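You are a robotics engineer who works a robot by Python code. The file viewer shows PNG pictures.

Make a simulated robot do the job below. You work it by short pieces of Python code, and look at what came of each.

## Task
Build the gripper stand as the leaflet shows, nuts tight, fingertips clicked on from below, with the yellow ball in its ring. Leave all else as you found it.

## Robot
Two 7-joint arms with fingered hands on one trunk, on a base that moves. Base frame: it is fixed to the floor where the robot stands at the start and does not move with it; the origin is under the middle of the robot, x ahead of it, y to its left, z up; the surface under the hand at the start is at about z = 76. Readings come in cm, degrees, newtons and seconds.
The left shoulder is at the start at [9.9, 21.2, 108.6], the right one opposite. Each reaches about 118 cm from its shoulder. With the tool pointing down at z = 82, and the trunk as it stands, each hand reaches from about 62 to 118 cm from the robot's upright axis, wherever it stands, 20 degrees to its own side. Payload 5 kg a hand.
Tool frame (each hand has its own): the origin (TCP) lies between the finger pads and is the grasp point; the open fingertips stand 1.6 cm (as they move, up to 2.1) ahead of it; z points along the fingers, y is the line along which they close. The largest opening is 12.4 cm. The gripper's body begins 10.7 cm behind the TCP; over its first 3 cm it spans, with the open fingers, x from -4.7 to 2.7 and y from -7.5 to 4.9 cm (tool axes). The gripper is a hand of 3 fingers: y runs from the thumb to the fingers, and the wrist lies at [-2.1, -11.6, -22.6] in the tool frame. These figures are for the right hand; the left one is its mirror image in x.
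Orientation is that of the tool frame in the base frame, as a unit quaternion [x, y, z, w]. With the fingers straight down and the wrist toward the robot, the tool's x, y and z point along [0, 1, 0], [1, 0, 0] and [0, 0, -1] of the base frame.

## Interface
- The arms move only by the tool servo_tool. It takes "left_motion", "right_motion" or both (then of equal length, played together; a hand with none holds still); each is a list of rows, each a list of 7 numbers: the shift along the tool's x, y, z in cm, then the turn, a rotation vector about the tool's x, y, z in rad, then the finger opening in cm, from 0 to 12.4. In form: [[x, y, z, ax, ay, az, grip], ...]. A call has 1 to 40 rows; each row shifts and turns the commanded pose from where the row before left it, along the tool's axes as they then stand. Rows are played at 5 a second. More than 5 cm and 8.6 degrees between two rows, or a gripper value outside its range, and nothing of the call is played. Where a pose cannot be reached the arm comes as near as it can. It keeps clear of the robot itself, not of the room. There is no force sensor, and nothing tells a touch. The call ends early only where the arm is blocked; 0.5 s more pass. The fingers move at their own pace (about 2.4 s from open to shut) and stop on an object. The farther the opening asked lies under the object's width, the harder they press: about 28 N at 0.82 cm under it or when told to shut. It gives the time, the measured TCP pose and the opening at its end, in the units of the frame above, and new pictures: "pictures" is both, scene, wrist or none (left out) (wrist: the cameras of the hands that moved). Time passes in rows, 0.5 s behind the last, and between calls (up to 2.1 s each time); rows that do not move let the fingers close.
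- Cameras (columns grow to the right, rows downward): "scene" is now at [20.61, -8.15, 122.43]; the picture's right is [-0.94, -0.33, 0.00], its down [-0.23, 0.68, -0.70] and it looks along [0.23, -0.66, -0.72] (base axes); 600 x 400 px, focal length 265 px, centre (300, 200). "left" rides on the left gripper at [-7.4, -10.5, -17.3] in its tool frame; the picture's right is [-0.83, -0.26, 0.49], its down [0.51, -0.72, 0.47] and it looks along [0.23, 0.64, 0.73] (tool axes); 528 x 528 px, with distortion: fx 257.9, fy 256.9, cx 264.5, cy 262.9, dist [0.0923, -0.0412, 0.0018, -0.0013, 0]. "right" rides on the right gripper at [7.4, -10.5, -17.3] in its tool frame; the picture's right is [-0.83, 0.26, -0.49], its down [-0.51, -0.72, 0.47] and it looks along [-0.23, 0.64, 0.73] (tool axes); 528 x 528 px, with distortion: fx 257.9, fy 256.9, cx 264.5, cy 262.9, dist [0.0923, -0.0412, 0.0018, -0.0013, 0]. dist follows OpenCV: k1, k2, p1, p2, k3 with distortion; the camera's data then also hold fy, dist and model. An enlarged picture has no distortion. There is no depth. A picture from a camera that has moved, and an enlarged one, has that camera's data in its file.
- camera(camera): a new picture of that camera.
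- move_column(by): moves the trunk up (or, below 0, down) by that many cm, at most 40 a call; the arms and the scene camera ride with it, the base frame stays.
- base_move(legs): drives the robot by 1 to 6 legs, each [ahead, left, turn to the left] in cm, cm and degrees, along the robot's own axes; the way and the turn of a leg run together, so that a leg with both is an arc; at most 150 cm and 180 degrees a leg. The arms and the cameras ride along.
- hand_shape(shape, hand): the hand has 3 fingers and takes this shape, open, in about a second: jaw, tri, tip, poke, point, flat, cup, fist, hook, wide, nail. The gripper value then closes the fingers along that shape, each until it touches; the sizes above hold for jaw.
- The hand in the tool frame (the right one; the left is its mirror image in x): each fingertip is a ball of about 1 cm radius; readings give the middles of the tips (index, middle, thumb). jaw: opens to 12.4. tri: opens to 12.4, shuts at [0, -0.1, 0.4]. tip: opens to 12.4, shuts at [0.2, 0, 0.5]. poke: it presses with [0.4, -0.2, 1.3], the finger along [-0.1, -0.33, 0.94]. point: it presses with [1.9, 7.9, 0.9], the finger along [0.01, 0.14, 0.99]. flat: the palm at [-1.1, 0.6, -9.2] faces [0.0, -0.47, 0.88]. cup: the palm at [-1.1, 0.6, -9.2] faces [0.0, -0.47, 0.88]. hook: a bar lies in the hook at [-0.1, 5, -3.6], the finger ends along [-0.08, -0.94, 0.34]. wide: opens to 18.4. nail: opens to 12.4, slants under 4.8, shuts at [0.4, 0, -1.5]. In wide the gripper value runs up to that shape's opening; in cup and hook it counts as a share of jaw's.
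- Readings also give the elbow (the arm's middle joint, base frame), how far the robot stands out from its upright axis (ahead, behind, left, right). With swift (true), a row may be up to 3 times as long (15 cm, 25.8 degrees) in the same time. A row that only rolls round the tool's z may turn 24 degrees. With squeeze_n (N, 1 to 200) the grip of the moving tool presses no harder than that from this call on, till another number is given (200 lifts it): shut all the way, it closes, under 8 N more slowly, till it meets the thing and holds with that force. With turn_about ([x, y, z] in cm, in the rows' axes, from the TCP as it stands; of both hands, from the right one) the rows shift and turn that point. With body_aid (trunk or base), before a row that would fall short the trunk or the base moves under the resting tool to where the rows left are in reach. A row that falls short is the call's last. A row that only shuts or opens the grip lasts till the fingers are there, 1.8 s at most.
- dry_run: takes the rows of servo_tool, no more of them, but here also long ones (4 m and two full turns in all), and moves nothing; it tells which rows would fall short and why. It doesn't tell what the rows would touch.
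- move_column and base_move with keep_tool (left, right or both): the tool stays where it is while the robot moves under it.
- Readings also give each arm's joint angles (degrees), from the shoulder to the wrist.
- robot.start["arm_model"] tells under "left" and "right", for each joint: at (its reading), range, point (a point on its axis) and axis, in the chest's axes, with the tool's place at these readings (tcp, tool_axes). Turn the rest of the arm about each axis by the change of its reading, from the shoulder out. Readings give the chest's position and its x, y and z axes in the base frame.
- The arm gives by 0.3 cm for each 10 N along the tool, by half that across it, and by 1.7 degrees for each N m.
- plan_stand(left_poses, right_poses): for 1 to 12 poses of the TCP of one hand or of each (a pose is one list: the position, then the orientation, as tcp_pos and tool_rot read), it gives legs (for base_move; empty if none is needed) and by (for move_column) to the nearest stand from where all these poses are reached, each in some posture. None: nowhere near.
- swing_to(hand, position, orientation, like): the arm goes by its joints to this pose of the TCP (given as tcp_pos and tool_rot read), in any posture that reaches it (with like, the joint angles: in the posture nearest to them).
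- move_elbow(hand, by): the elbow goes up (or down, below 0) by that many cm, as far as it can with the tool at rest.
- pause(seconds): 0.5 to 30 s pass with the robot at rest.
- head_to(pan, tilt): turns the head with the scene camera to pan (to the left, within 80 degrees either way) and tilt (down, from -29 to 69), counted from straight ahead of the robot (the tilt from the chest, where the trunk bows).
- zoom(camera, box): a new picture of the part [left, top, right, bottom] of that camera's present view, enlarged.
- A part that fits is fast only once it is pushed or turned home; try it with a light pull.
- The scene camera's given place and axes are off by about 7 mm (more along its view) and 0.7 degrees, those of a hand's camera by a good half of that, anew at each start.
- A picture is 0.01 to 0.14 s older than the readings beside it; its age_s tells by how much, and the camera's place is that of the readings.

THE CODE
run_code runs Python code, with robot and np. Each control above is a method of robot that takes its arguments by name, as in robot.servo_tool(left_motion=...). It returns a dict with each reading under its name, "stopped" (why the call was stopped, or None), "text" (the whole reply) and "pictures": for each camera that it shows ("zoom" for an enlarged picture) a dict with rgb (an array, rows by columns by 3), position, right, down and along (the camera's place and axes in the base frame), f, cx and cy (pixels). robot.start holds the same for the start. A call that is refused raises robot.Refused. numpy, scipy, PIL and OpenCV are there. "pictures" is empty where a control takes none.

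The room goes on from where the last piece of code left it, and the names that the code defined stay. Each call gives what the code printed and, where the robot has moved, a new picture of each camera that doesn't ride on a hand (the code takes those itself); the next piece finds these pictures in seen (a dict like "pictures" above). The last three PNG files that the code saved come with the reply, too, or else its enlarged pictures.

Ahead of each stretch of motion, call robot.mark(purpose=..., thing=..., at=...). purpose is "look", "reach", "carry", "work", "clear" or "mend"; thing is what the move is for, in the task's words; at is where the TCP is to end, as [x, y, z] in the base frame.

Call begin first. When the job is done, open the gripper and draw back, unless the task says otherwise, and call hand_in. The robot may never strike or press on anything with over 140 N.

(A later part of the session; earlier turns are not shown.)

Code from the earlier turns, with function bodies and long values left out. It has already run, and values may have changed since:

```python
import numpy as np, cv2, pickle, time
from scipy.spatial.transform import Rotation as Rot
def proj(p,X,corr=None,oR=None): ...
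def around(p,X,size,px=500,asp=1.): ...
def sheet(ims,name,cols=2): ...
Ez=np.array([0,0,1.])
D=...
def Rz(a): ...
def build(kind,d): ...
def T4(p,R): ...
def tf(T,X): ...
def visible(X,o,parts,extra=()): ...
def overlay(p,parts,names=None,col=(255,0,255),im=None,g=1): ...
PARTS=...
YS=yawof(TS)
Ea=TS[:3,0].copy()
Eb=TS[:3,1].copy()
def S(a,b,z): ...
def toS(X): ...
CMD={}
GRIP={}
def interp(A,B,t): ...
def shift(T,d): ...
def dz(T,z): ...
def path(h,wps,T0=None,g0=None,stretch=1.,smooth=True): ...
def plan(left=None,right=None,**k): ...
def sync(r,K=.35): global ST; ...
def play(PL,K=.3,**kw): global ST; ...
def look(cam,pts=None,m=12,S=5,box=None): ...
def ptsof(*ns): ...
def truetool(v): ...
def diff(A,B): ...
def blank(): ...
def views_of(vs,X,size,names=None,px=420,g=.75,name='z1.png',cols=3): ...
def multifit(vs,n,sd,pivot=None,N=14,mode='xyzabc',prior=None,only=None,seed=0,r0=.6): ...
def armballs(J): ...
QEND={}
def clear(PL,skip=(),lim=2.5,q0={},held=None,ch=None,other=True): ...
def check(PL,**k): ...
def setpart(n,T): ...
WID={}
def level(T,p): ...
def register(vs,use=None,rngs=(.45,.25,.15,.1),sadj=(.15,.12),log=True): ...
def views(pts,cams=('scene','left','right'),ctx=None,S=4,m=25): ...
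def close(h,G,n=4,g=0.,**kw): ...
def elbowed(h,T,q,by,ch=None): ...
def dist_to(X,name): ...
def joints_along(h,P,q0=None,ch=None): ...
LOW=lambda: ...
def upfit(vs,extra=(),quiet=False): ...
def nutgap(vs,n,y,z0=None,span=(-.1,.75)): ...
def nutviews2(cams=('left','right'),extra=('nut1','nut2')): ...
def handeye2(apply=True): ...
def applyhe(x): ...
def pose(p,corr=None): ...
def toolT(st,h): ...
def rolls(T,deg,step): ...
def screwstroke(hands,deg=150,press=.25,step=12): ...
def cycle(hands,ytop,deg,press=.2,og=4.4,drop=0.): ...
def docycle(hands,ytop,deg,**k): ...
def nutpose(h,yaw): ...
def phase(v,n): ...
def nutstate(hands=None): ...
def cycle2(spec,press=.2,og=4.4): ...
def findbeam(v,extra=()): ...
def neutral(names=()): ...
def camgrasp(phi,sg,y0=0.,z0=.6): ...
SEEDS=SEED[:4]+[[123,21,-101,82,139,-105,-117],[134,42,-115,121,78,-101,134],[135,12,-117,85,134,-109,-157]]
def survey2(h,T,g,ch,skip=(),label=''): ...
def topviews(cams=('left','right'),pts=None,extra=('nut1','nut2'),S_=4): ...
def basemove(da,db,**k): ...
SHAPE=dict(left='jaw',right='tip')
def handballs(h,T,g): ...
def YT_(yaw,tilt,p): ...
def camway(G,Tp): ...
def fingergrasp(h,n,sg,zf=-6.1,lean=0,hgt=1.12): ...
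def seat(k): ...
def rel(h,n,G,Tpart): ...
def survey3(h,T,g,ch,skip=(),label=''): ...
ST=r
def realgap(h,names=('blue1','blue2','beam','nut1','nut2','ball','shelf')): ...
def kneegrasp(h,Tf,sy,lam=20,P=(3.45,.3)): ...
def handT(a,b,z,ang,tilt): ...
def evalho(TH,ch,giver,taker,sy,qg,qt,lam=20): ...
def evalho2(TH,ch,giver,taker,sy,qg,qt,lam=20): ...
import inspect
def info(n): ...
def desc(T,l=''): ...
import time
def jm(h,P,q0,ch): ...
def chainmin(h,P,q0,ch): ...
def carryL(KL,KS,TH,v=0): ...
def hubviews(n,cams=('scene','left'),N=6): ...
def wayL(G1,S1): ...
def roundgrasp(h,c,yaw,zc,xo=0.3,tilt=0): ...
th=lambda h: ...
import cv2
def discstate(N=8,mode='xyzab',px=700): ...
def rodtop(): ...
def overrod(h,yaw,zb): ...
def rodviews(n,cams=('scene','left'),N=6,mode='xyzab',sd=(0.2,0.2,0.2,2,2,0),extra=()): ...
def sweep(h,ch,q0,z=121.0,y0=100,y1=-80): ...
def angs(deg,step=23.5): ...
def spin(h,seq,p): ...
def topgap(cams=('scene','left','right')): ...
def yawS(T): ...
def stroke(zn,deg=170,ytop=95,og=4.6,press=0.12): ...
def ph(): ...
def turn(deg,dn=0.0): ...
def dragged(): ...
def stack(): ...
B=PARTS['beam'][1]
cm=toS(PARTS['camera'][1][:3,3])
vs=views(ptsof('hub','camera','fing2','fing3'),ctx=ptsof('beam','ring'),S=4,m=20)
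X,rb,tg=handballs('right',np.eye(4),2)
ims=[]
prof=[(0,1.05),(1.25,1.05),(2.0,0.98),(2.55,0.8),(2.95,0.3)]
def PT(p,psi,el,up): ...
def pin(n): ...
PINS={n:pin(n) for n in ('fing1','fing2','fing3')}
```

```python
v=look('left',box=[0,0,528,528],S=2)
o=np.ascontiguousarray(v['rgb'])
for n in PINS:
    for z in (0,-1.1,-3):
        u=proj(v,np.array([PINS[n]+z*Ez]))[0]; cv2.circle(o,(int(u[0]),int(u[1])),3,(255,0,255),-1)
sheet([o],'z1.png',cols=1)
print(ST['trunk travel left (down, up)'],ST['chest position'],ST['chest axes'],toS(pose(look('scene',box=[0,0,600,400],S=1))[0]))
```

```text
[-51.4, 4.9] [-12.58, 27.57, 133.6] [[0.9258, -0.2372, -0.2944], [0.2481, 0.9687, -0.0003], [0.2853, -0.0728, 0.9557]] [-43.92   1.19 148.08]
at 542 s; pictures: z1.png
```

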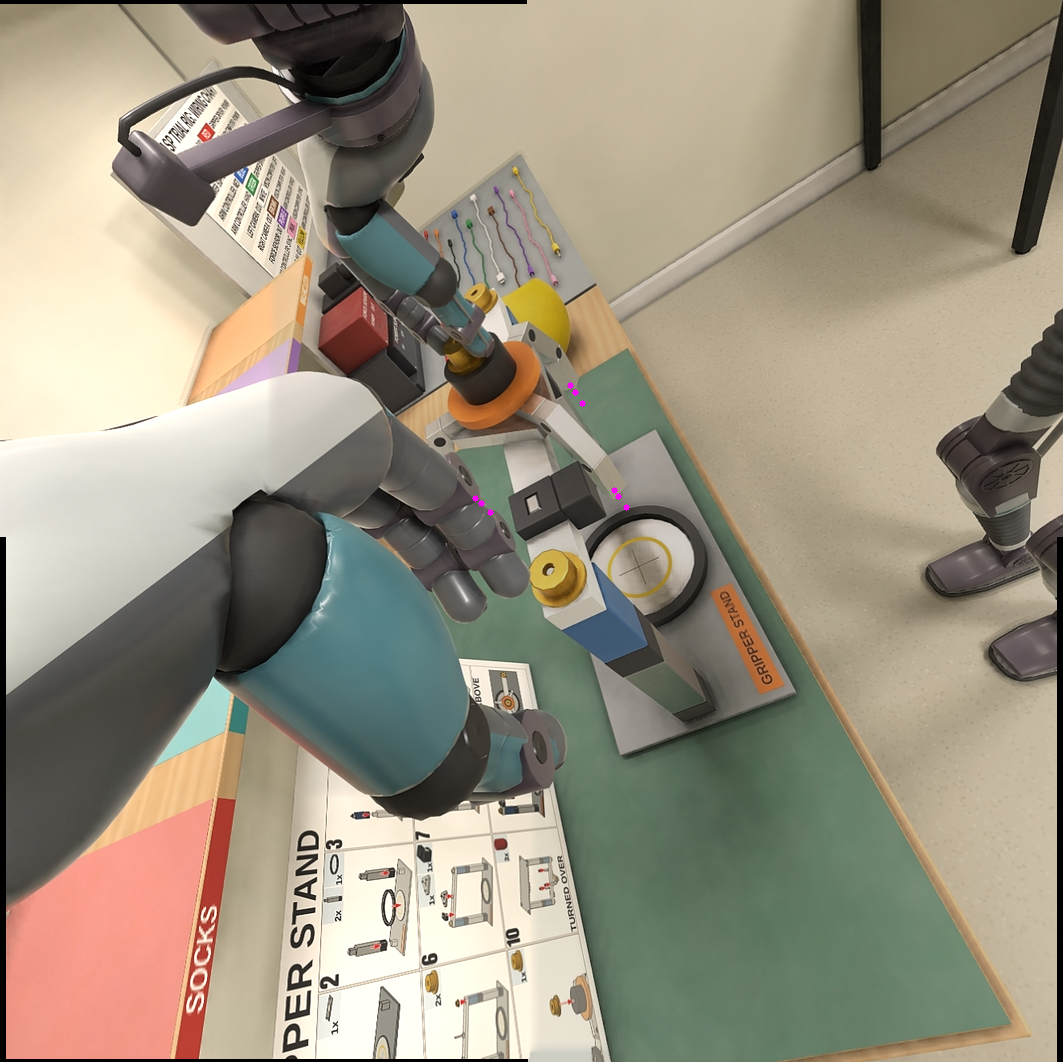

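```python
def PR(p,psi,el,roll):
    """roll 0: tool x down; -180: tool x up"""
    T=PT(p,psi,el,-1); R=T[:3,:3]@Rz(roll)
    return T4(p-R@PINCH,R)
PINCH=np.array([0.15,0,0.45])
C=CMD['right'].copy(); y0=yawS(C)
W0=YT_(y0+25,0,S(0,-1,125)); W1=YT_(20,0,S(-2,-24,122)); 
c2=PARTS['tip2'][1][:3,3]+1.45*Ez
W2=PR(S(0,-33,106),-30,-72,0)
P0,G0_=path('right',[(dz(C,2),1.2,4.6),(W0,2,4.6),(W1,3,4.6),(W2,3.5,4.6)],g0=4.6)
clear({'right':(P0,G0_)},lim=3); q=QEND['right']
SHAPE['right']='tip'
for psi in (-20,-10,0):
    GP=PR(c2,psi,-35,0)
    W3=PR(S(8,-29,90),psi-5,-45,0)
    P1,G1_=path('right',[(W3,3,5),(shift(dz(GP,3),-1.5*Ea),2,4.5),(GP,1,4.2)],T0=W2,g0=12)
    print(psi); clear({'right':(P1,G1_)},q0={'right':q},lim=3,skip=('tip2',))
SHAPE['right']='jaw'
blank()
```

```text
right 21 rows; q [142, 77, -135, 123, 85, -37, -20] elb [-44. -67. 139.] min margin 12@20 err 0.0 
    near: {'beam': (1.7, 2, 0), 'nut3': (0.3, 0, 0), 'spacer': (0.5, 0, 0), 'nut2': (2.5, 15, 0)}
-20
right 17 rows; q [82, 54, -108, 100, -27, -30, 43] elb [-29. -58. 119.] min margin 11@1 err 0.0 
    near: {'beam': (2.3, 3, 2), 'nut2': (2.5, 3, 2), 'blue1': (-1.4, 8, 2), 'grey2': (-2.5, 12, 2), 'grey2/arm': (3.8, 13, 5), 'blue1/arm': (4.6, 13, 5), 'table': (0.4, 16, 0), 'plate': (1.8, 16, 1)}
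-10
right 17 rows; q [70, 57, -90, 98, -23, -13, 26] elb [-33. -59. 115.] min margin 10@2 err 0.0 
    near: {'beam': (2.8, 3, 2), 'nut2': (2.7, 4, 2), 'blue1': (-0.2, 8, 2), 'grey2': (-2.0, 11, 2), 'plate': (1.3, 16, 1), 'table': (0.4, 16, 0)}
0
right 17 rows; q [69, 58, -87, 94, 15, 0, -17] elb [-34. -60. 115.] min margin 10@2 err 0.0 
    near: {'blue1': (1.2, 8, 2), 'grey2': (-0.9, 12, 2), 'plate': (1.1, 16, 1), 'table': (0.4, 16, 0)}
at 542 s; pictures: none, as the robot has not moved
```

```python
SHAPE['right']='tip'
def allclear(T,g,skip=()):
    X,rb,tg=handballs('right',T,g); o=[]
    for n in ('grey2','blue1','grey1','plate','ring','ball','table','fing2','beam','tip1','tip2','tip3','leaflet'):
        if n in skip: continue
        d=dist_to(X,n)-rb; o.append((round(float(d.min()),1),n,int(tg[d.argmin()])))
    return sorted(o)[:4]
for n,psis in (('tip2',(0,10,20)),('tip3',(-60,-45,-30)),('tip1',(-50,-40,-25))):
    c=PARTS[n][1][:3,3]+1.45*Ez
    for de in (35,45):
        for psi in psis:
            T=PR(c,psi,-de,0); print(n,de,psi,allclear(T,4.2,(n,)))
            survey3('right',T,4.2,None,skip=(n,'plate','table'))
for n,psis in (('fing3',(45,60,75)),('fing2',(30,45,60)),('fing1',(40,55))):
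    for de in (35,45):
        for psi in psis:
            T=PR(PINS[n]-2.8*Ez,psi,de,-180); print(n,de,psi,allclear(T,2))
            survey3('right',T,2,None)
SHAPE['right']='jaw'
blank()
```

```text
tip2 35 0 [(-0.1, 'grey2', 2), (0.4, 'table', 0), (1.1, 'plate', 1), (5.5, 'tip1', 1)]
   right  [((7.7, 'blue1', 2), 49, 6, [-44.0, -53.0, 99.0], [32, 43, -31, 94, 78, -29, -105])]
tip2 35 10 [(0.4, 'table', 0), (0.8, 'plate', 0), (1.1, 'grey2', 2), (6.2, 'ball', 3)]
   right  [((4.9, 'ball', 5), 46, 5, [-44.0, -48.0, 95.0], [30, 36, -19, 90, 87, -46, -125])]
tip2 35 20 [(0.4, 'table', 0), (0.5, 'plate', 0), (2.8, 'grey2', 2), (3.8, 'ball', 3)]
   right  [((2.5, 'ball', 5), 35, 5, [-42.0, -46.0, 95.0], [32, 32, -14, 84, 91, -60, -136])]
tip2 45 0 [(0.3, 'table', 0), (1.2, 'grey2', 2), (1.7, 'plate', 0), (5.5, 'tip1', 1)]
   right  [((6.5, 'blue1', 2), 51, 4, [-42.0, -51.0, 98.0], [35, 41, -28, 93, 74, -42, -97])]
tip2 45 10 [(0.3, 'table', 0), (1.3, 'plate', 0), (1.9, 'grey2', 2), (6.3, 'tip1', 0)]
   right  [((6.3, 'ball', 5), 54, 3, [-42.0, -45.0, 94.0], [33, 31, -14, 88, 77, -60, -114])]
tip2 45 20 [(0.3, 'table', 0), (0.9, 'plate', 0), (3.1, 'grey2', 2), (4.2, 'ball', 4)]
   right  [((4.2, 'ball', 4), 45, 3, [-40.0, -45.0, 95.0], [36, 30, -13, 83, 82, -69, -125])]
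tip3 35 -60 [(0.4, 'table', 0), (5.8, 'ball', 1), (7.4, 'tip2', 2), (8.6, 'grey2', 3)]
   right  [((7.4, 'tip2', 2), 50, 6, [-44.0, -48.0, 95.0], [31, 36, -24, 93, -11, -47, -9])]
tip3 35 -45 [(0.4, 'table', 0), (4.3, 'ball', 1), (8.6, 'tip2', 1), (11.4, 'grey2', 2)]
   right  [((4.7, 'ball', 3), 50, 6, [-46.0, -50.0, 96.0], [27, 38, -19, 94, 7, -34, -31])]
tip3 35 -30 [(0.4, 'table', 0), (1.0, 'ball', 3), (9.7, 'tip2', 1), (13.1, 'plate', 2)]
   right  [((1.0, 'ball', 3), 52, 6, [-47.0, -54.0, 99.0], [27, 45, -21, 91, 38, -24, -60])]
tip3 45 -60 [(0.3, 'table', 0), (5.3, 'ball', 1), (9.3, 'tip2', 1), (10.0, 'grey2', 4)]
   right  [((6.8, 'ball', 3), 51, 6, [-43.0, -49.0, 97.0], [33, 38, -24, 93, 4, -49, -12])]
tip3 45 -45 [(0.3, 'table', 0), (3.9, 'ball', 1), (9.6, 'tip2', 1), (12.5, 'grey2', 2)]
   right  [((4.0, 'ball', 3), 51, 5, [-44.0, -51.0, 98.0], [31, 41, -20, 92, 23, -39, -35])]
tip3 45 -30 [(0.3, 'table', 0), (1.0, 'ball', 3), (10.4, 'tip2', 1), (13.9, 'plate', 2)]
   right  [((0.7, 'ball', 5), 54, 5, [-45.0, -54.0, 100.0], [31, 45, -21, 89, 51, -33, -64])]
tip1 35 -50 [(-0.1, 'plate', 0), (0.4, 'table', 0), (1.3, 'ring', 4), (5.7, 'grey2', 1)]
   right  [((1.3, 'ring', 4), 44, 6, [-39.0, -37.0, 91.0], [36, 22, -44, 99, -24, -61, -4])]
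tip1 35 -40 [(0.0, 'plate', 0), (0.4, 'table', 0), (2.5, 'ring', 4), (3.1, 'grey2', 3)]
   right  [((2.5, 'ring', 4), 42, 6, [-41.0, -39.0, 91.0], [34, 25, -41, 101, -17, -52, -13])]
tip1 35 -25 [(-1.0, 'grey2', 3), (0.4, 'plate', 0), (0.4, 'table', 0), (1.9, 'ring', 1)]
   right  [((1.0, 'blue1', 5), 41, 5, [-43.0, -42.0, 92.0], [31, 28, -37, 102, 1, -39, -33])]
tip1 45 -50 [(-0.1, 'plate', 0), (0.3, 'table', 0), (3.6, 'fing2', 3), (4.0, 'grey2', 3)]
   right  [((2.4, 'fing2', 5), 43, 6, [-37.0, -38.0, 92.0], [39, 24, -43, 100, -11, -63, -4])]
tip1 45 -40 [(0.1, 'plate', 0), (0.3, 'table', 0), (1.2, 'grey2', 3), (1.6, 'blue1', 3)]
   right  [((0.3, 'blue1', 5), 42, 5, [-39.0, -40.0, 93.0], [37, 27, -41, 102, -3, -55, -14])]
tip1 45 -25 [(-2.9, 'grey2', 3), (-1.5, 'blue1', 3), (0.3, 'table', 0), (0.6, 'plate', 0)]
   right  [((-2.8, 'blue1', 5), 42, 5, [-40.0, -43.0, 94.0], [36, 30, -38, 102, 15, -45, -34])]
fing3 35 45 [(6.3, 'fing2', 2), (6.7, 'beam', 0), (7.4, 'grey1', 0), (8.2, 'plate', 3)]
   right  [((6.3, 'fing2', 2), 25, 5, [-44.0, -36.0, 89.0], [31, 22, -65, 107, -97, -66, -147])]
fing3 35 60 [(5.2, 'fing2', 1), (6.6, 'beam', 0), (7.8, 'grey1', 0), (8.2, 'plate', 3)]
   right  [((6.3, 'fing2', 2), 35, 4, [-37.0, -43.0, 95.0], [44, 31, -79, 109, -92, -65, -135])]
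fing3 35 75 [(5.4, 'fing2', 1), (6.5, 'plate', 3), (6.6, 'beam', 0), (7.4, 'table', 3)]
   right  [((6.1, 'table', 5), 35, 3, [-33.0, -47.0, 99.0], [51, 36, -84, 108, -96, -57, -120])]
fing3 45 45 [(6.4, 'plate', 3), (6.7, 'beam', 0), (6.8, 'table', 3), (6.9, 'fing2', 1)]
   right  [((5.5, 'table', 5), 38, 4, [-46.0, -32.0, 88.0], [28, 17, -61, 100, -109, -68, -133])]
fing3 45 60 [(6.0, 'table', 3), (6.1, 'plate', 3), (6.4, 'fing2', 1), (6.6, 'beam', 0)]
   right  [((4.7, 'table', 5), 41, 3, [-39.0, -39.0, 92.0], [39, 26, -73, 103, -103, -67, -124])]
fing3 45 75 [(4.5, 'table', 3), (5.4, 'plate', 3), (6.2, 'ring', 3), (6.6, 'beam', 0)]
   right  [((3.2, 'table', 5), 41, 2, [-34.0, -43.0, 97.0], [48, 32, -82, 103, -103, -63, -110])]
fing2 35 30 [(0.7, 'fing2', 0), (2.9, 'grey2', 1), (3.1, 'blue1', 1), (6.8, 'beam', 0)]
   right  [((6.3, 'fing2', 2), 21, 4, [-38.0, -48.0, 98.0], [45, 38, -82, 113, -84, -94, -148])]
fing2 35 45 [(0.7, 'fing2', 0), (2.3, 'grey2', 1), (2.5, 'blue1', 1), (6.7, 'beam', 0)]
   right  [((5.6, 'blue1', 2), 29, 4, [-45.0, -51.0, 97.0], [32, 42, -66, 115, -93, -70, -136])]
fing2 35 60 [(0.7, 'fing2', 0), (1.6, 'blue1', 1), (1.7, 'grey2', 1), (6.7, 'beam', 0)]
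   right  [((3.4, 'blue1', 2), 30, 3, [-41.0, -55.0, 103.0], [43, 49, -77, 114, -94, -66, -122])]
fing2 45 30 [(0.7, 'fing2', 0), (3.0, 'blue1', 1), (3.0, 'grey2', 1), (6.8, 'beam', 0)]
   right  []
fing2 45 45 [(0.7, 'fing2', 0), (2.5, 'grey2', 1), (2.8, 'blue1', 1), (6.7, 'beam', 0)]
   right  [((5.5, 'blue1', 2), 35, 3, [-47.0, -46.0, 93.0], [27, 35, -59, 109, -104, -70, -125])]
fing2 45 60 [(0.7, 'fing2', 0), (1.7, 'blue1', 1), (1.7, 'grey2', 1), (6.0, 'table', 3)]
   right  [((3.7, 'blue1', 2), 35, 2, [-42.0, -52.0, 99.0], [39, 44, -72, 109, -102, -69, -113])]
fing1 35 40 [(3.8, 'ring', 3), (4.4, 'plate', 3), (5.9, 'grey2', 2), (6.0, 'fing2', 1)]
   right  [((2.5, 'ring', 5), 32, 4, [-32.0, -41.0, 96.0], [49, 28, -73, 97, -83, -74, -139])]
fing1 35 55 [(4.2, 'ring', 3), (4.4, 'plate', 3), (4.6, 'fing2', 4), (4.9, 'grey2', 2)]
   right  [((2.9, 'ring', 5), 46, 3, [-30.0, -45.0, 101.0], [55, 34, -80, 98, -84, -66, -125])]
fing1 45 40 [(0.5, 'ring', 3), (1.6, 'plate', 3), (3.3, 'table', 3), (7.1, 'grey2', 2)]
   right  [((-0.8, 'ring', 5), 44, 3, [-36.0, -35.0, 92.0], [41, 21, -61, 90, -98, -71, -128])]
fing1 45 55 [(0.6, 'ring', 3), (1.6, 'plate', 3), (3.3, 'table', 3), (6.4, 'fing2', 1)]
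   right  [((-0.7, 'ring', 5), 46, 2, [-32.0, -41.0, 97.0], [50, 29, -74, 91, -94, -68, -115])]
at 542 s; pictures: none, as the robot has not moved
```

```python
def flipway(c,psi0,de,pinp,psi1,via,n=None):
    """from the lifted pick to under the pin; via: [(a,b,z,psi,el,roll)]"""
    W=[(PR(c+4*Ez,psi0,-de,0),1.6,None)]
    for a_,b_,z_,ps,el,ro in via: W.append((PR(S(a_,b_,z_),ps,el,ro),3.0,None))
    W+=[(PR(pinp-5.5*Ez,psi1,de,-180),2.0,None),(PR(pinp-3.4*Ez,psi1,de,-180),1.2,None)]
    return W
W2=PR(S(-2,-36,107),-10,-75,0)
P0,G0_=path('right',[(dz(C,2),1.2,4.6),(W0,2,4.6),(YT_(20,0,S(-2,-26,123)),3,4.6),(W2,3.5,4.6)],g0=4.6)
clear({'right':(P0,G0_)},lim=3); qW=QEND['right']
SHAPE['right']='tip'; WID['right']=1.8
GP=PR(c2,10,-45,0)
via2=[(6,-31,90,5,-38,-15),(-8,-24,94,10,-20,-60),(-11,-10,96,30,10,-115),(-8,3,98,50,36,-165)]
for by in (0,-15,-28):
    q=elbowed('right',W2,qW,by) if by else qW
    q=q[0] if isinstance(q,tuple) else q
    P1,G1_=path('right',[(PR(S(9,-30,90),8,-52,0),3,5),(dz(GP,3),2,4.5),(GP,1,4.2)],T0=W2,g0=12)
    print('by',by,np.round(q)); clear({'right':(P1,G1_)},q0={'right':q},lim=2.5,skip=('tip2',)); q=QEND['right']
    P2,G2_=path('right',flipway(c2,10,45,PINS['fing3'],58,via2),T0=GP,g0=0)
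    clear({'right':(P2,G2_)},q0={'right':q},lim=3,held={'right':('tip2',np.linalg.inv(GP)@PARTS['tip2'][1])},skip=('tip2',))
    m_,Q=chainmin('right',P2,q,None); print(m_,np.abs(np.diff(Q,axis=0)).max(0).round(),Q[::3,5].round())
SHAPE['right']='jaw'
blank()
```

```text
right 24 rows; q [140, 80, -130, 116, 115, -47, -62] elb [-46. -68. 137.] min margin 14@11 err 0.0 
    near: {'beam': (1.7, 2, 0), 'nut3': (0.3, 0, 0), 'spacer': (0.5, 0, 0)}
by 0 [ 140.   80. -130.  116.  115.  -47.  -62.]
right 18 rows; q [81, 56, -98, 88, 145, -17, -140] elb [-30. -59. 120.] min margin 16@2 err 0.0 
    near: {'grey2': (1.7, 12, 2), 'table': (0.3, 17, 0), 'plate': (1.3, 17, 0)}
right 37 rows; q [78, 20, -124, 102, -72, -108, -123] elb [-17. -35. 109.] min margin 0@18 err 0.0 
    near: {'plate': (1.7, 0, 0), 'grey2': (1.6, 3, 2), 'table': (0.7, 0, 0), 'table/held': (0.6, 0, 9), 'blue1': (2.9, 4, 2), 'table/arm': (3.8, 34, 5), 'fing3': (1.3, 36, 0), 'fing3/held': (1.2, 36, 9)}
0.22137957240329342 [ 9.  4. 11.  4. 31.  6. 24.] [ -17.  -15.  -12.  -11.  -27.  -43.  -62.  -78.  -92. -105. -108. -108. -108.]
by -15 [ 45.  74. -23. 116.  99. -67. -55.]
right 18 rows; q [39, 43, -32, 88, 89, -46, -112] elb [-40. -52. 101.] min margin 28@0 err 0.0 
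    near: {'grey2': (1.7, 12, 2), 'table': (0.3, 17, 0), 'plate': (1.3, 17, 0)}
right 37 rows; q [32, 23, -64, 102, -109, -61, -123] elb [-43. -37.  90.] min margin 0@18 err 0.0 
    near: {'plate': (1.7, 0, 0), 'grey2': (1.6, 3, 2), 'table': (0.7, 0, 0), 'table/held': (0.6, 0, 9), 'ball/arm': (5.7, 0, 5), 'blue1': (2.9, 4, 2), 'table/arm': (3.8, 34, 5), 'fing3': (1.3, 36, 0), 'fing3/held': (1.2, 36, 9)}
0.2309954465456258 [ 2.  4.  3.  4. 10.  3.  4.] [-46. -47. -44. -42. -45. -54. -61. -62. -59. -55. -56. -62. -61.]
by -28 [ 36.  56.  -2. 116.  88. -87. -54.]
right 18 rows; q [33, 32, -14, 88, 77, -59, -114] elb [-42. -45.  94.] min margin 28@0 err 0.0 
    near: {'grey2': (1.7, 12, 2), 'table': (0.3, 17, 0), 'plate': (1.3, 17, 0)}
right 37 rows; q [23, 18, -52, 102, -120, -52, -117] elb [-50. -33.  87.] min margin 0@18 err 0.0 
    near: {'plate': (1.7, 0, 0), 'grey2': (1.6, 3, 2), 'table': (0.7, 0, 0), 'table/held': (0.6, 0, 9), 'blue1': (2.9, 4, 2), 'table/arm': (3.8, 34, 5), 'fing3': (1.3, 36, 0), 'fing3/held': (1.2, 36, 9)}
0.23044282084326825 [ 3.  4.  3.  4. 13.  4.  6.] [-59. -61. -61. -61. -61. -63. -63. -58. -51. -40. -43. -52. -52.]
at 542 s; pictures: none, as the robot has not moved
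```

```python
SHAPE['right']='tip'
q=elbowed('right',W2,qW,-15); q=q[0] if isinstance(q,tuple) else q
qp=joints_along('right',P1,q0=q)[-1][0]
for via in ([(6,-31,87,10,-38,0),(-8,-24,87,15,-22,-20),(-7,-10,87,25,-2,-75),(-3,0,91,42,24,-140)],
            [(6,-31,87,10,-36,0),(-8,-24,88,20,-15,-15),(-6,-10,89,30,8,-65),(-3,0,93,45,30,-135)],
            [(5,-30,87,12,-36,0),(-7.5,-23,89,25,-12,-10),(-4,-8,90,35,10,-60),(-2,2,94,48,32,-135)]):
    P2,G2_=path('right',flipway(c2,10,45,PINS['fing3'],58,via),T0=GP,g0=0)
    clear({'right':(P2,G2_)},q0={'right':qp},lim=3,held={'right':('tip2',np.linalg.inv(GP)@PARTS['tip2'][1])},skip=('tip2',))
    m_,Q=chainmin('right',P2,qp,None); print(m_,np.abs(np.diff(Q,axis=0)).max(0).round(),Q[::3,3].round())
SHAPE['right']='jaw'
blank()
```

```text
right 39 rows; q [17, 13, -44, 102, -130, -45, -112] elb [-54. -30.  86.] min margin 12@19 err 0.0 
    near: {'plate': (1.7, 0, 0), 'grey2': (1.8, 3, 2), 'table': (0.7, 0, 0), 'table/held': (0.6, 0, 9), 'ball/arm': (5.7, 0, 5), 'ring': (1.8, 25, 1), 'table/arm': (3.7, 36, 5), 'fing3': (1.3, 38, 0), 'fing3/held': (1.2, 38, 9)}
19.84149050215558 [ 5.  5.  5.  4. 20.  8. 15.] [ 89.  94. 105. 116. 126. 130. 132. 131. 127. 120. 112. 105. 100.]
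right 38 rows; q [-1, -23, 7, 105, -66, 48, -172] elb [-67.  -3.  90.] min margin 0@31 err 14.1 
    near: {'plate': (1.7, 0, 0), 'grey2': (1.8, 3, 2), 'table': (0.7, 0, 0), 'table/held': (0.6, 0, 9), 'ball/arm': (5.7, 0, 5), 'ring': (2.5, 29, 2), 'table/arm': (4.1, 35, 5), 'fing3': (1.3, 37, 0), 'fing3/held': (1.2, 37, 9)}
0.0 [ 5. 14. 10.  3. 16. 17. 11.] [ 89.  94. 105. 115. 122. 126. 128. 127. 124. 118. 111. 104. 105.]
right 38 rows; q [-1, -23, 7, 105, -66, 48, -172] elb [-67.  -3.  90.] min margin 0@15 err 14.1 
    near: {'plate': (1.7, 0, 0), 'grey2': (1.6, 3, 2), 'table': (0.7, 0, 0), 'table/held': (0.6, 0, 9), 'ball/arm': (5.7, 0, 5), 'grey2/held': (2.5, 15, 9), 'ring': (2.3, 28, 2), 'table/arm': (4.1, 35, 5), 'fing3': (1.3, 37, 0), 'fing3/held': (1.2, 37, 9)}
0.0 [ 6. 15. 10.  4. 16. 16. 11.] [ 89.  95. 105. 114. 120. 123. 124. 125. 122. 117. 110. 104. 105.]
at 542 s; pictures: none, as the robot has not moved
```

```python
RNG=np.array(robot.start['arm_model']['right']['range'])
def pathscore(P,q0,Hh,skip,ch=None,names=('grey2','blue1','grey1','blue2','plate','ring','ball','table','fing1','fing2','fing3','beam','tip1','tip2','tip3'),i0=4,i1=-4):
    o=joints_along('right',P,q0=q0,ch=ch); Q=np.array([x[0] for x in o])
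    if max(x[1] for x in o)>0.3: return -9,Q,0,0
    M=np.minimum(Q-RNG[:,0],RNG[:,1]-Q); M[:,3]*=2
    j=min(M.min(),np.abs(Q[:,5]).min()*0.7)
    Xs=[];Rs=[]
    for T,x in list(zip(P,o))[i0:i1:2]:
        X,rb,tg=handballs('right',T,1.8); a=armballs(x[3]) if len(inspect.signature(armballs).parameters)==1 else None
        Xs+=[X,a[0],tf(T,PINCH)[None]]; Rs+=[rb,a[1],[1.9]]
    X=np.vstack(Xs); rb=np.concatenate(Rs)
    cl=min((dist_to(X,n)-rb).min() for n in names if n not in skip)
    return min(j,cl*9)-0.12*len(P),Q,j,cl
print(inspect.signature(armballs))
def optflip(c,psi0,de,pinp,psi1,via,qp,skip,T0,secs=50,seed=0):
    rs=np.random.RandomState(seed); via=np.array(via,float); t0=time.time()
    def ev(v):
        P,_=path('right',flipway(c,psi0,de,pinp,psi1,v),T0=T0,g0=0); return pathscore(P,qp,None,skip)+(len(P),)
    best=ev(via); k=0
    while time.time()-t0<secs:
        v=via+rs.randn(*via.shape)*[1.2,1.5,1.2,6,5,10]*(rs.rand(*via.shape)<0.4); e=ev(v); k+=1
        if e[0]>best[0]: best=e; via=v
    print(k,'score %.1f joints %.0f clear %.1f rows %d'%(best[0],best[2],best[3],best[4]),best[1][-1].round()); print(via.round(0).tolist())
    return via
SHAPE['right']='tip'
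via2=optflip(c2,10,45,PINS['fing3'],58,[(5,-31,87,8,-40,-5),(-8,-24,87,5,-22,-35),(-7,-10,88,5,0,-90),(-4,1,93,32,26,-145)],qp,('tip2',),GP)
SHAPE['right']='jaw'
blank()
```

```text
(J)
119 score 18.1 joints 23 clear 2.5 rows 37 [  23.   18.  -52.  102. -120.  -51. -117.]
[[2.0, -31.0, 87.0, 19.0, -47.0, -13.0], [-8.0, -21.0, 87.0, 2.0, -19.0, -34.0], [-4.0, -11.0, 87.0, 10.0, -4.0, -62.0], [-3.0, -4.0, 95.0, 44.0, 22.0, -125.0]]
at 542 s; pictures: none, as the robot has not moved
```

```python
C=CMD['right'].copy()
PL={'right':([C,dz(C,0.1)]+list(P0),[4.6,4.6]+list(G0_))}
robot.mark(purpose='clear',thing='last nut, tight on the rod',at=W2[:3,3].tolist())
play(PL)
robot.mark(purpose='reach',thing='red fingertip',at=GP[:3,3].tolist())
r=robot.move_elbow(hand='right',by=-16); sync(r); print(r['stopped'],ST['right_joint angles'])
r=robot.hand_shape(shape='tip',hand='right'); sync(r); SHAPE['right']='tip'; GRIP['right']=12.4; print(ST['right_fingertips'],ST['right_width'])
P1,G1_=path('right',[(PR(S(9,-30,90),8,-52,0),3,5),(dz(GP,3.5),2,4.4)])
PL={'right':(P1,G1_)}
check(PL,lim=2.5)
play(PL); print(ST['right_fingertips'])
vs=views(np.vstack([ptsof('tip2'),PARTS['tip2'][1][:3,3]+5*Ez]),ctx=ptsof('plate','ring'),S=4,m=25)
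register(vs,use=LOW())
views_of(vs,PARTS['tip2'][1][:3,3]+2.5*Ez,10,names=['tip2'],px=560,cols=3)
```

```text
right t 548.6 at [ -1.9  -36.25 107.49] off [ 0.08 -0.25  0.01] [-0.07 -0.05  0.2 ] w 4.48 q [129, 82, -118, 115, 114, -49, -63] elb [-46. -68. 135.]
None [43.7, 72.6, -19.8, 115.3, 98.9, -69.1, -55.7]
[[0.16, 7.04, 0.32], [-1.33, -0.49, -5.17], [0.0, -7.13, 0.31]] 11.83
15 rows; every row is in reach
right 15 rows; q [40, 44, -30, 92, 87, -49, -108] elb [-40. -53. 101.] min margin 29@0 err 0.0 
    near: {'grey2': (1.8, 13, 2), 'tip2': (2.4, 14, 0)}
right t 557.4 at [ 14.03 -24.82  82.88] off [-0.17 -0.06  0.3 ] [-0.21  0.14 -0.23] w 4.54 q [39, 44, -29, 92, 86, -49, -107] elb [-40. -53. 101.]
[[0.13, 3.26, 0.46], [-1.28, -0.55, -5.65], [-0.04, -3.24, 0.38]]
fit: {0: (406, 0.016), 1: (309, 0.012), 2: (208, 0.017)}
adj [[-0.0, 0.04, 0.04, 0.0, 0.01, -0.03], [0.04, 0.07, 0.03, 0.05, -0.01, 0.02], [-0.04, -0.06, 0.08, 0.03, -0.01, 0.02]]
at 557 s; pictures: scene, z1.png
```

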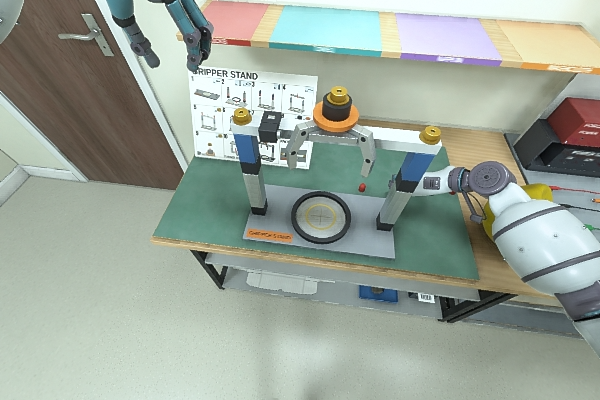

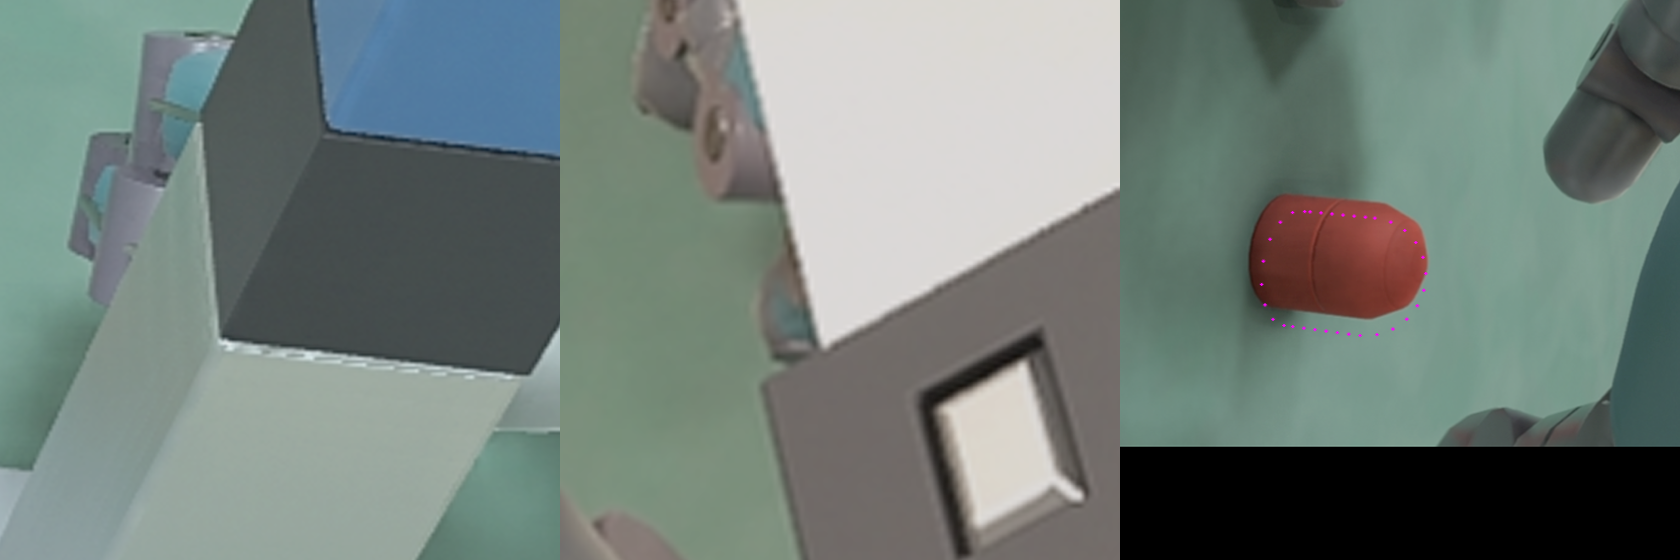

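```python
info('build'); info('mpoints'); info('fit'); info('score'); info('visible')
def showb(o,d=0):
    if isinstance(o,dict): print(' '*d+'dict'); [ (print(' '*d+str(k)),showb(v,d+2)) for k,v in o.items()]
    elif isinstance(o,(list,tuple)): print(' '*d+type(o).__name__,len(o)); [showb(x,d+2) for x in o[:5]]
    elif isinstance(o,np.ndarray): print(' '*d+'arr',o.shape,o.round(2).tolist() if o.size<12 else '')
    else: print(' '*d+repr(o)[:100])
showb(build('tip',D)); showb(build('spacer',D))
blank()
```

```text
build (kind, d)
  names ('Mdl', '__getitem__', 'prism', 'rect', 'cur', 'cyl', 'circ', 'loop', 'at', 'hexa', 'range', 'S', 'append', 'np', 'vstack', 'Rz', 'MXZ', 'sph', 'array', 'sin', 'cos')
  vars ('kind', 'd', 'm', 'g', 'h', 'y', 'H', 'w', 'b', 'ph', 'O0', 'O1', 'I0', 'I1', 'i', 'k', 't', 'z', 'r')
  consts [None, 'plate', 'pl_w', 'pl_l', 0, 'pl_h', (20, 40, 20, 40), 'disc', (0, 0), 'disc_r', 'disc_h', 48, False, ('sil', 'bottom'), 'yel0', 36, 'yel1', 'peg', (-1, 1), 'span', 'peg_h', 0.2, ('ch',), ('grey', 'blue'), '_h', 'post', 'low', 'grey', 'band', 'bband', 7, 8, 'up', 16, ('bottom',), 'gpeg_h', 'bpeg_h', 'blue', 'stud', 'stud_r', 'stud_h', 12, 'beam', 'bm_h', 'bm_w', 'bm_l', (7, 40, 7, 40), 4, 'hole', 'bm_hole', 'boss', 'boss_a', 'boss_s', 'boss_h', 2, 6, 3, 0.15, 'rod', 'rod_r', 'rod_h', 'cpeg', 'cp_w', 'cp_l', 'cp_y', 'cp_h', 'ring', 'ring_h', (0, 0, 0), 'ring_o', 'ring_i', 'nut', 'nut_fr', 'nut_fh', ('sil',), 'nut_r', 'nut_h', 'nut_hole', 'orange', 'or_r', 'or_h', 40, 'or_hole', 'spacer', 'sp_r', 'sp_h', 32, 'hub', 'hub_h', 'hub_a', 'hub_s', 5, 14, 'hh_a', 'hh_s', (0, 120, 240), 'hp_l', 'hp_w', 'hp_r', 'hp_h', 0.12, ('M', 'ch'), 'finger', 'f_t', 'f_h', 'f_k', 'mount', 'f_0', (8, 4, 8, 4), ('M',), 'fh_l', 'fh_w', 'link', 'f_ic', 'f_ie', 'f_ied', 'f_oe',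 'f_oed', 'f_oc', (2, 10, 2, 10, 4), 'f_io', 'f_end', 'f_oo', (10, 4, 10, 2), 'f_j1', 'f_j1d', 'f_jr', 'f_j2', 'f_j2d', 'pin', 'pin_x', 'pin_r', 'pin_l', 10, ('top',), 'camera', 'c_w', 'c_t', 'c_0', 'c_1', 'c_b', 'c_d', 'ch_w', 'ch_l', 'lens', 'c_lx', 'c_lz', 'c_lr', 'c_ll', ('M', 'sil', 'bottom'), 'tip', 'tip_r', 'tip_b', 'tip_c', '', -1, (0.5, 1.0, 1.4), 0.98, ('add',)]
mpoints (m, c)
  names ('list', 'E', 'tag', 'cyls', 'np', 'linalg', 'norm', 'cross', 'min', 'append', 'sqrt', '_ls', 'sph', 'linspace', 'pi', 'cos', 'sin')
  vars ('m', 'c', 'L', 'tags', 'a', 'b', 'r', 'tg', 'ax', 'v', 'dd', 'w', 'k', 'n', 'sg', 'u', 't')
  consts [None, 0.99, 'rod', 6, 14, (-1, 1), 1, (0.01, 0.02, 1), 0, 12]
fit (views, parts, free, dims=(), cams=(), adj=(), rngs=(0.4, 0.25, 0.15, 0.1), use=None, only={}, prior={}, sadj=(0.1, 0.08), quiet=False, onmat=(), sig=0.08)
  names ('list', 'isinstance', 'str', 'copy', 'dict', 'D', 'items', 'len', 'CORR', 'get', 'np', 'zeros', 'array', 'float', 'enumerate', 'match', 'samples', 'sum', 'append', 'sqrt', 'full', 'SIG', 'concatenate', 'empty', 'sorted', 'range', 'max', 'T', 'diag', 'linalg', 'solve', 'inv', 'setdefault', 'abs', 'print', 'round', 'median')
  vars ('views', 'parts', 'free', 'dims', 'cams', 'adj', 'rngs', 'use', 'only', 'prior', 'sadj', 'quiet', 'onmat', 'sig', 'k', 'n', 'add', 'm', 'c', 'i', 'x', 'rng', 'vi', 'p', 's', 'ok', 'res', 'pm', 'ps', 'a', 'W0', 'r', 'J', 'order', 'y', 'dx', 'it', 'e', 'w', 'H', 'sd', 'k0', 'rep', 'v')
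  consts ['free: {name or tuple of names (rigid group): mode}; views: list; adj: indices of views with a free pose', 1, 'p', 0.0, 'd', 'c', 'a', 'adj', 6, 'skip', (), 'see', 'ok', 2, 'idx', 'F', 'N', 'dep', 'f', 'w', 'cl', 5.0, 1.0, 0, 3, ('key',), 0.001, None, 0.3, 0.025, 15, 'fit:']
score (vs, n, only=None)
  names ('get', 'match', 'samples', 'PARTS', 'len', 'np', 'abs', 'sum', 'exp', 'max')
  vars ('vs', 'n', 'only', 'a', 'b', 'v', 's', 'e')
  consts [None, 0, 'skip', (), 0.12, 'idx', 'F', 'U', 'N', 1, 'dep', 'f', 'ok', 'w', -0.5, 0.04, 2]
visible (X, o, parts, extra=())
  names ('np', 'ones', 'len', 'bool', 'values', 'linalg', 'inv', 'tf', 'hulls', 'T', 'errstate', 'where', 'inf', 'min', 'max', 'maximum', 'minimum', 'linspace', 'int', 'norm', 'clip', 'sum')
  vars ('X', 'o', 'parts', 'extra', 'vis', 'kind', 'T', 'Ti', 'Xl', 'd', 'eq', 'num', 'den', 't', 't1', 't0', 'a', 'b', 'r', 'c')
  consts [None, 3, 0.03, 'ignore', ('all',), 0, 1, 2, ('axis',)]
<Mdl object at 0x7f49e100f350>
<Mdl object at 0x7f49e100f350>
at 557 s; pictures: none, as the robot has not moved
```

```python
from scipy.optimize import least_squares
from scipy.spatial import ConvexHull
TP=np.array([1.05,2.1,2.63,0.79,2.95,0.33,3.05])
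_t=np.radians(np.arange(0,360,7.5))
def tippts(tp):
    R,z1,z2,r2,z3,r3,z4=tp
    return np.vstack([np.c_[r_*np.cos(_t),r_*np.sin(_t),np.full(len(_t),z)] for z,r_ in ((0.02,R),(z1,R),(z2,r2),(z3,r3))]+[[[0,0,z4]]])
def redimg(v):
    if '_red' not in v:
        I=cv2.GaussianBlur(v['rgb'].astype(np.float32),(0,0),1.2); v['_red']=(I[...,0]-0.5*(I[...,1]+I[...,2]))/(I.sum(2)+25)
    return v['_red']
def tipedges(v,T,tp,rng,n=70,others={}):
    X=tf(T,tippts(tp)); U=proj(v,X); h=ConvexHull(U).vertices; A,B=U[h],U[np.roll(h,-1)]
    L=np.linalg.norm(B-A,axis=1); s=(np.arange(n)+0.5)/n*L.sum(); k=np.searchsorted(np.cumsum(L),s); t=(s-(np.cumsum(L)-L)[k])/L[k]
    Xl=tippts(tp); i0,i1=h[k],np.roll(h,-1)[k]; P=A[k]+(B-A)[k]*t[:,None]
    N=np.c_[(B-A)[k,1],-(B-A)[k,0]]/L[k,None]; N*=np.sign(((P-U.mean(0))*N).sum(1))[:,None]
    o=pose(v)[0]; px=v['f']/np.linalg.norm(T[:3,3]-o)
    d=np.arange(-rng*px-4,rng*px+4,0.5); G=(P[:,None]+N[:,None]*d[None,:,None]).astype(np.float32)
    H,W=v['rgb'].shape[:2]; inside=((G[...,0]>1)&(G[...,0]<W-2)&(G[...,1]>1)&(G[...,1]<H-2)).all(1)
    I=cv2.remap(redimg(v),G[...,0],G[...,1],cv2.INTER_LINEAR); w=6
    g=I[:,:-w*2]-I[:,w*2:]; j=g.argmax(1); r=np.arange(n)
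    ok=inside&(g[r,j]>0.08)&(I[r,j]>0.14)&(j>0)&(j<g.shape[1]-1)
    gg=np.clip(g-0.6*g.max(1,keepdims=True),0,None)*(np.abs(np.arange(g.shape[1])[None]-j[:,None])<10); jj=(gg*np.arange(g.shape[1])).sum(1)/(gg.sum(1)+1e-9)
    F=P+N*(d[0]+0.5*(jj+w))[:,None]
    Xw=X[i0]*(1-t[:,None])+X[i1]*t[:,None]
    ok&=visible(Xw,o,others,v.get('hide',()))
    return dict(i0=i0[ok],i1=i1[ok],t=t[ok],F=F[ok],N=N[ok],px=px)
def tipfit(vs,n,mode='xyzab',sd=(0.5,0.5,0.5,10,10),rngs=(0.5,0.3,0.15,0.1),shape=False,quiet=False):
    global TP
    T0=PARTS[n][1].copy(); T=T0.copy(); tp=TP.copy(); on_=[i for i,c in enumerate('xyzab') if c in mode]
    others={k:x for k,x in PARTS.items() if not k.startswith('tip') and k not in ('plate','ring')}
    mid=tf(T0,np.array([0,0,1.4])); x=np.zeros(len(on_)+(7 if shape else 0))
    def mk(x):
        y=np.zeros(5); y[on_]=x[:len(on_)]; R=Rot.from_rotvec(T0[:3,:3]@np.radians([y[3],y[4],0])).as_matrix()
        return T4(mid+y[:3]+R@(T0[:3,3]-mid),R@T0[:3,:3]),(TP+x[len(on_):] if shape else TP)
    for rng in rngs:
        T,tp=mk(x); E=[tipedges(v,T,tp,rng,others=others) for v in vs]
        def res(x):
            T,tp=mk(x); X=tf(T,tippts(tp)); o=[]
            for v,e in zip(vs,E):
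                if len(e['t']):
                    U=proj(v,X[e['i0']]*(1-e['t'][:,None])+X[e['i1']]*e['t'][:,None]); r=((U-e['F'])*e['N']).sum(1)/e['px']/0.03
                    c=max(rng/0.1,1.0); o.append(np.sign(r)*c*np.sqrt(np.log1p((r/c)**2))*0.5)
            return np.concatenate(o+[x[:len(on_)]/np.array(sd)[on_]]+([x[len(on_):]/0.1] if shape else []))
        s=least_squares(res,x); x=s.x
    T,tp=mk(x); setpart(n,T)
    if shape: TP=tp
    cov=np.linalg.inv(s.jac.T@s.jac)
    if not quiet: print(n,'edges',[len(e['t']) for e in E],'cost %.1f'%s.cost,'moved',x.round(2),'sd',np.sqrt(np.diag(cov)).round(2)[:len(on_)])
    return s.cost/max(sum(len(e['t']) for e in E),1),sum(len(e['t']) for e in E)
def tipshow(vs,n,size=7,px=560,names=(),c=None,name='z1.png'):
    ims=[]; T=PARTS[n][1]
    for v in vs:
        im=around(v,tf(T,np.array([0,0,1.0])) if c is None else c,size,px=px); im['hide']=v.get('hide',()); o=np.ascontiguousarray(overlay(im,PARTS,list(names)) if names else im['rgb'])
        U=proj(im,tf(T,tippts(TP))); cv2.polylines(o,[(U[ConvexHull(U).vertices]*16).astype(np.int32)],True,(0,255,255),1,cv2.LINE_AA,4); ims.append(o)
    sheet(ims,name,cols=3)
tipfit([vs[2]],'tip2',mode='xy')
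tipfit([vs[2]],'tip2',mode='xy',shape=True,rngs=(0.2,0.12,0.1)); print(TP.round(2),toS(PARTS['tip2'][1][:3,3]))
tipshow([vs[2]],'tip2',size=5)
```

```text
tip2 edges [70] cost 6.6 moved [-0.2   0.24] sd [0.02 0.02]
tip2 edges [70] cost 0.9 moved [-0.02 -0.01 -0.02 -0.06 -0.03 -0.02 -0.06 -0.03  0.  ] sd [0.03 0.02]
[1.03 2.04 2.6  0.77 2.89 0.3  3.05] [ 14.14 -24.55  77.2 ]
at 557 s; pictures: z1.png
```

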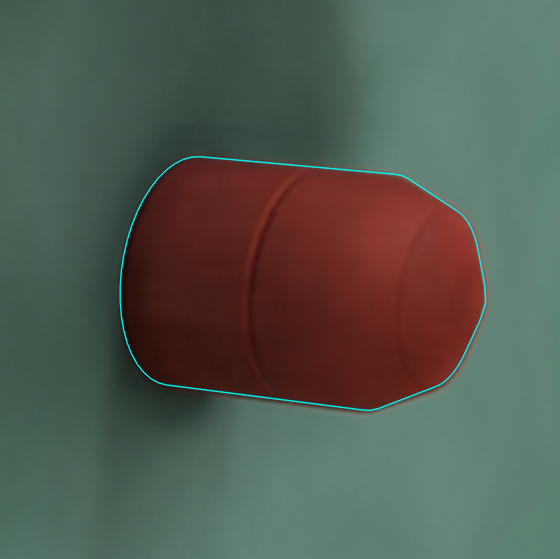

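```python
PINCH=np.array([0.08,0,0.44])
c2=PARTS['tip2'][1][:3,3]+1.45*Ez; GP=PR(c2,10,-45,0)
print(diff(CMD['right'],truetool(vs[2])),diff(CMD['right'],toolT(ST,'right')))
play(plan(right=[(dz(GP,1.2),1.2,4.0),(GP,0.6,3.6)]),K=0.3)
def tipviews(n,cams=('scene','left','right'),ctx=('plate','ring'),use=None,S_=4):
    c=tf(PARTS[n][1],np.array([0,0,1.4]))
    vs=views(c+2.5*np.array([[1,0,0],[-1,0,0],[0,1,0],[0,-1,0],[0,0,1],[0,0,-1]]),cams=cams,ctx=ptsof(*ctx),S=S_,m=25)
    register(vs,use=LOW() if use is None else use,log=False)
    return vs
def pinchstate(n,v):
    Tm=interp(truetool(v),toolT(ST,'right'),0.35); t=tf(Tm,np.array(ST['right_fingertips']))[[0,2]]
    l=tf(np.linalg.inv(PARTS[n][1]),t); m=l.mean(0); d=l[0]-l[1]; d2=d[:2]/np.linalg.norm(d[:2])
    side=m[0]*d2[1]-m[1]*d2[0]
    Tt=np.linalg.inv(Tm)@PARTS[n][1]
    print('pinch: heights',l[:,2].round(2),'radial',np.hypot(l[:,0],l[:,1]).round(2),'line off axis %.2f'%side,'| tip in tool',tf(Tt,np.array([0,0,1.4])).round(2),'axis',Tt[:3,2].round(2),'slant %.0f'%np.degrees(np.arctan2(-Tt[0,2],-Tt[2,2])),ST['right_fingertips'])
    return Tm,t
vr=tipviews('tip2',cams=('right',))
tipfit(vr,'tip2',mode='xy'); print(toS(PARTS['tip2'][1][:3,3]))
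Tm,t=pinchstate('tip2',vr[0]); print(diff(CMD['right'],truetool(vr[0])),diff(CMD['right'],toolT(ST,'right')))
print(toS(t.mean(0))-toS(PARTS['tip2'][1][:3,3]))
tipshow(vr,'tip2',size=8,px=700)
```

```text
[-0.01  0.01  0.35 -0.08  0.08 -0.09] [-0.12 -0.04  0.21 -0.15  0.1  -0.16]
right t 559.2 at [ 13.78 -24.61  79.03] off [-0.1  -0.01  0.01] [-0.21  0.14 -0.23] w 3.69 q [38, 42, -30, 89, 87, -47, -112] elb [-40. -52. 100.]
fit: {0: (181, 0.015)}
adj [[0.11, 0.08, -0.02, -0.07, 0.01, 0.0]]
tip2 edges [59] cost 1.4 moved [-0.06 -0.03] sd [0.03 0.02]
[ 14.09 -24.6   77.2 ]
pinch: heights [1.44 1.61] radial [2.87 2.84] line off axis 0.09 | tip in tool [ 0.16 -0.06  0.5 ] axis [-0.71 -0.   -0.71] slant 45 [[0.05, 2.81, 0.54], [-1.23, -0.48, -5.71], [-0.03, -2.9, 0.4]]
[ 0.02  0.04  0.07 -0.08  0.09 -0.15] [-0.07 -0.01  0.01 -0.15  0.1  -0.16]
[0.08 0.03 1.53]
at 559 s; pictures: scene, z1.png
```

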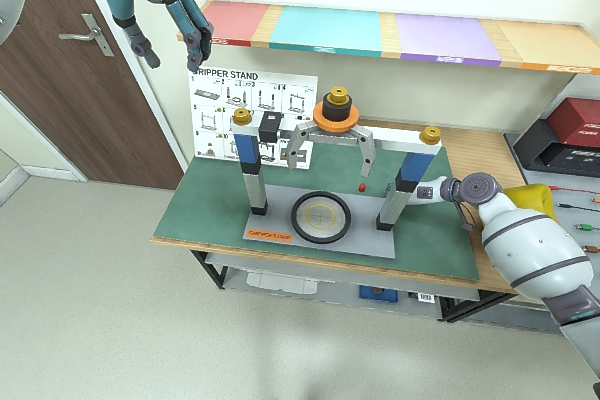

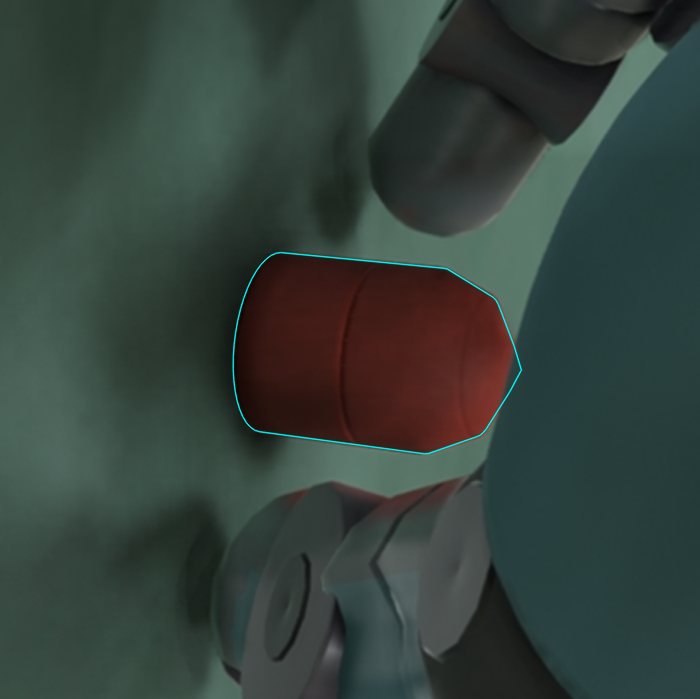

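```python
GP=dz(CMD['right'],-0.28)
play({'right':([GP,GP],[3.3,2.9])},K=0,squeeze_n=12)
close('right',GP,n=4,squeeze_n=12)
vr=tipviews('tip2',cams=('right',))
tipfit(vr,'tip2',mode='xyab',sd=(0.3,0.3,0.1,4,4)); print(toS(PARTS['tip2'][1][:3,3]))
Tm,t=pinchstate('tip2',vr[0])
tipshow(vr,'tip2',size=8,px=700)
```

```text
right t 560.5 at [ 13.93 -24.57  78.83] off [0.07 0.03 0.09] [-0.15  0.1  -0.16] w 2.61 q [38, 42, -30, 89, 87, -47, -112] elb [-40. -52. 100.]
right t 562.7 at [ 13.96 -24.48  78.86] off [0.1  0.12 0.12] [ 0.26 -0.18  0.23] w 1.41 q [38, 42, -30, 88, 88, -47, -112] elb [-40. -52. 100.]
[[0.3, 1.73, 0.58], [-1.25, -0.34, -6.98], [-0.03, -1.7, 0.29]]
fit: {0: (161, 0.015)}
adj [[0.04, -0.04, -0.01, -0.06, 0.09, 0.01]]
tip2 edges [34] cost 1.1 moved [ 0.22  0.15 -0.87 -0.07] sd [0.04 0.02 1.86 2.8 ]
[ 14.27 -24.41  77.2 ]
pinch: heights [1.12 1.5 ] radial [1.72 1.73] line off axis -0.13 | tip in tool [-0.02  0.02  0.46] axis [-0.71  0.02 -0.71] slant 45 [[0.3, 1.73, 0.58], [-1.25, -0.34, -6.98], [-0.03, -1.7, 0.29]]
at 563 s; pictures: scene, z1.png
```

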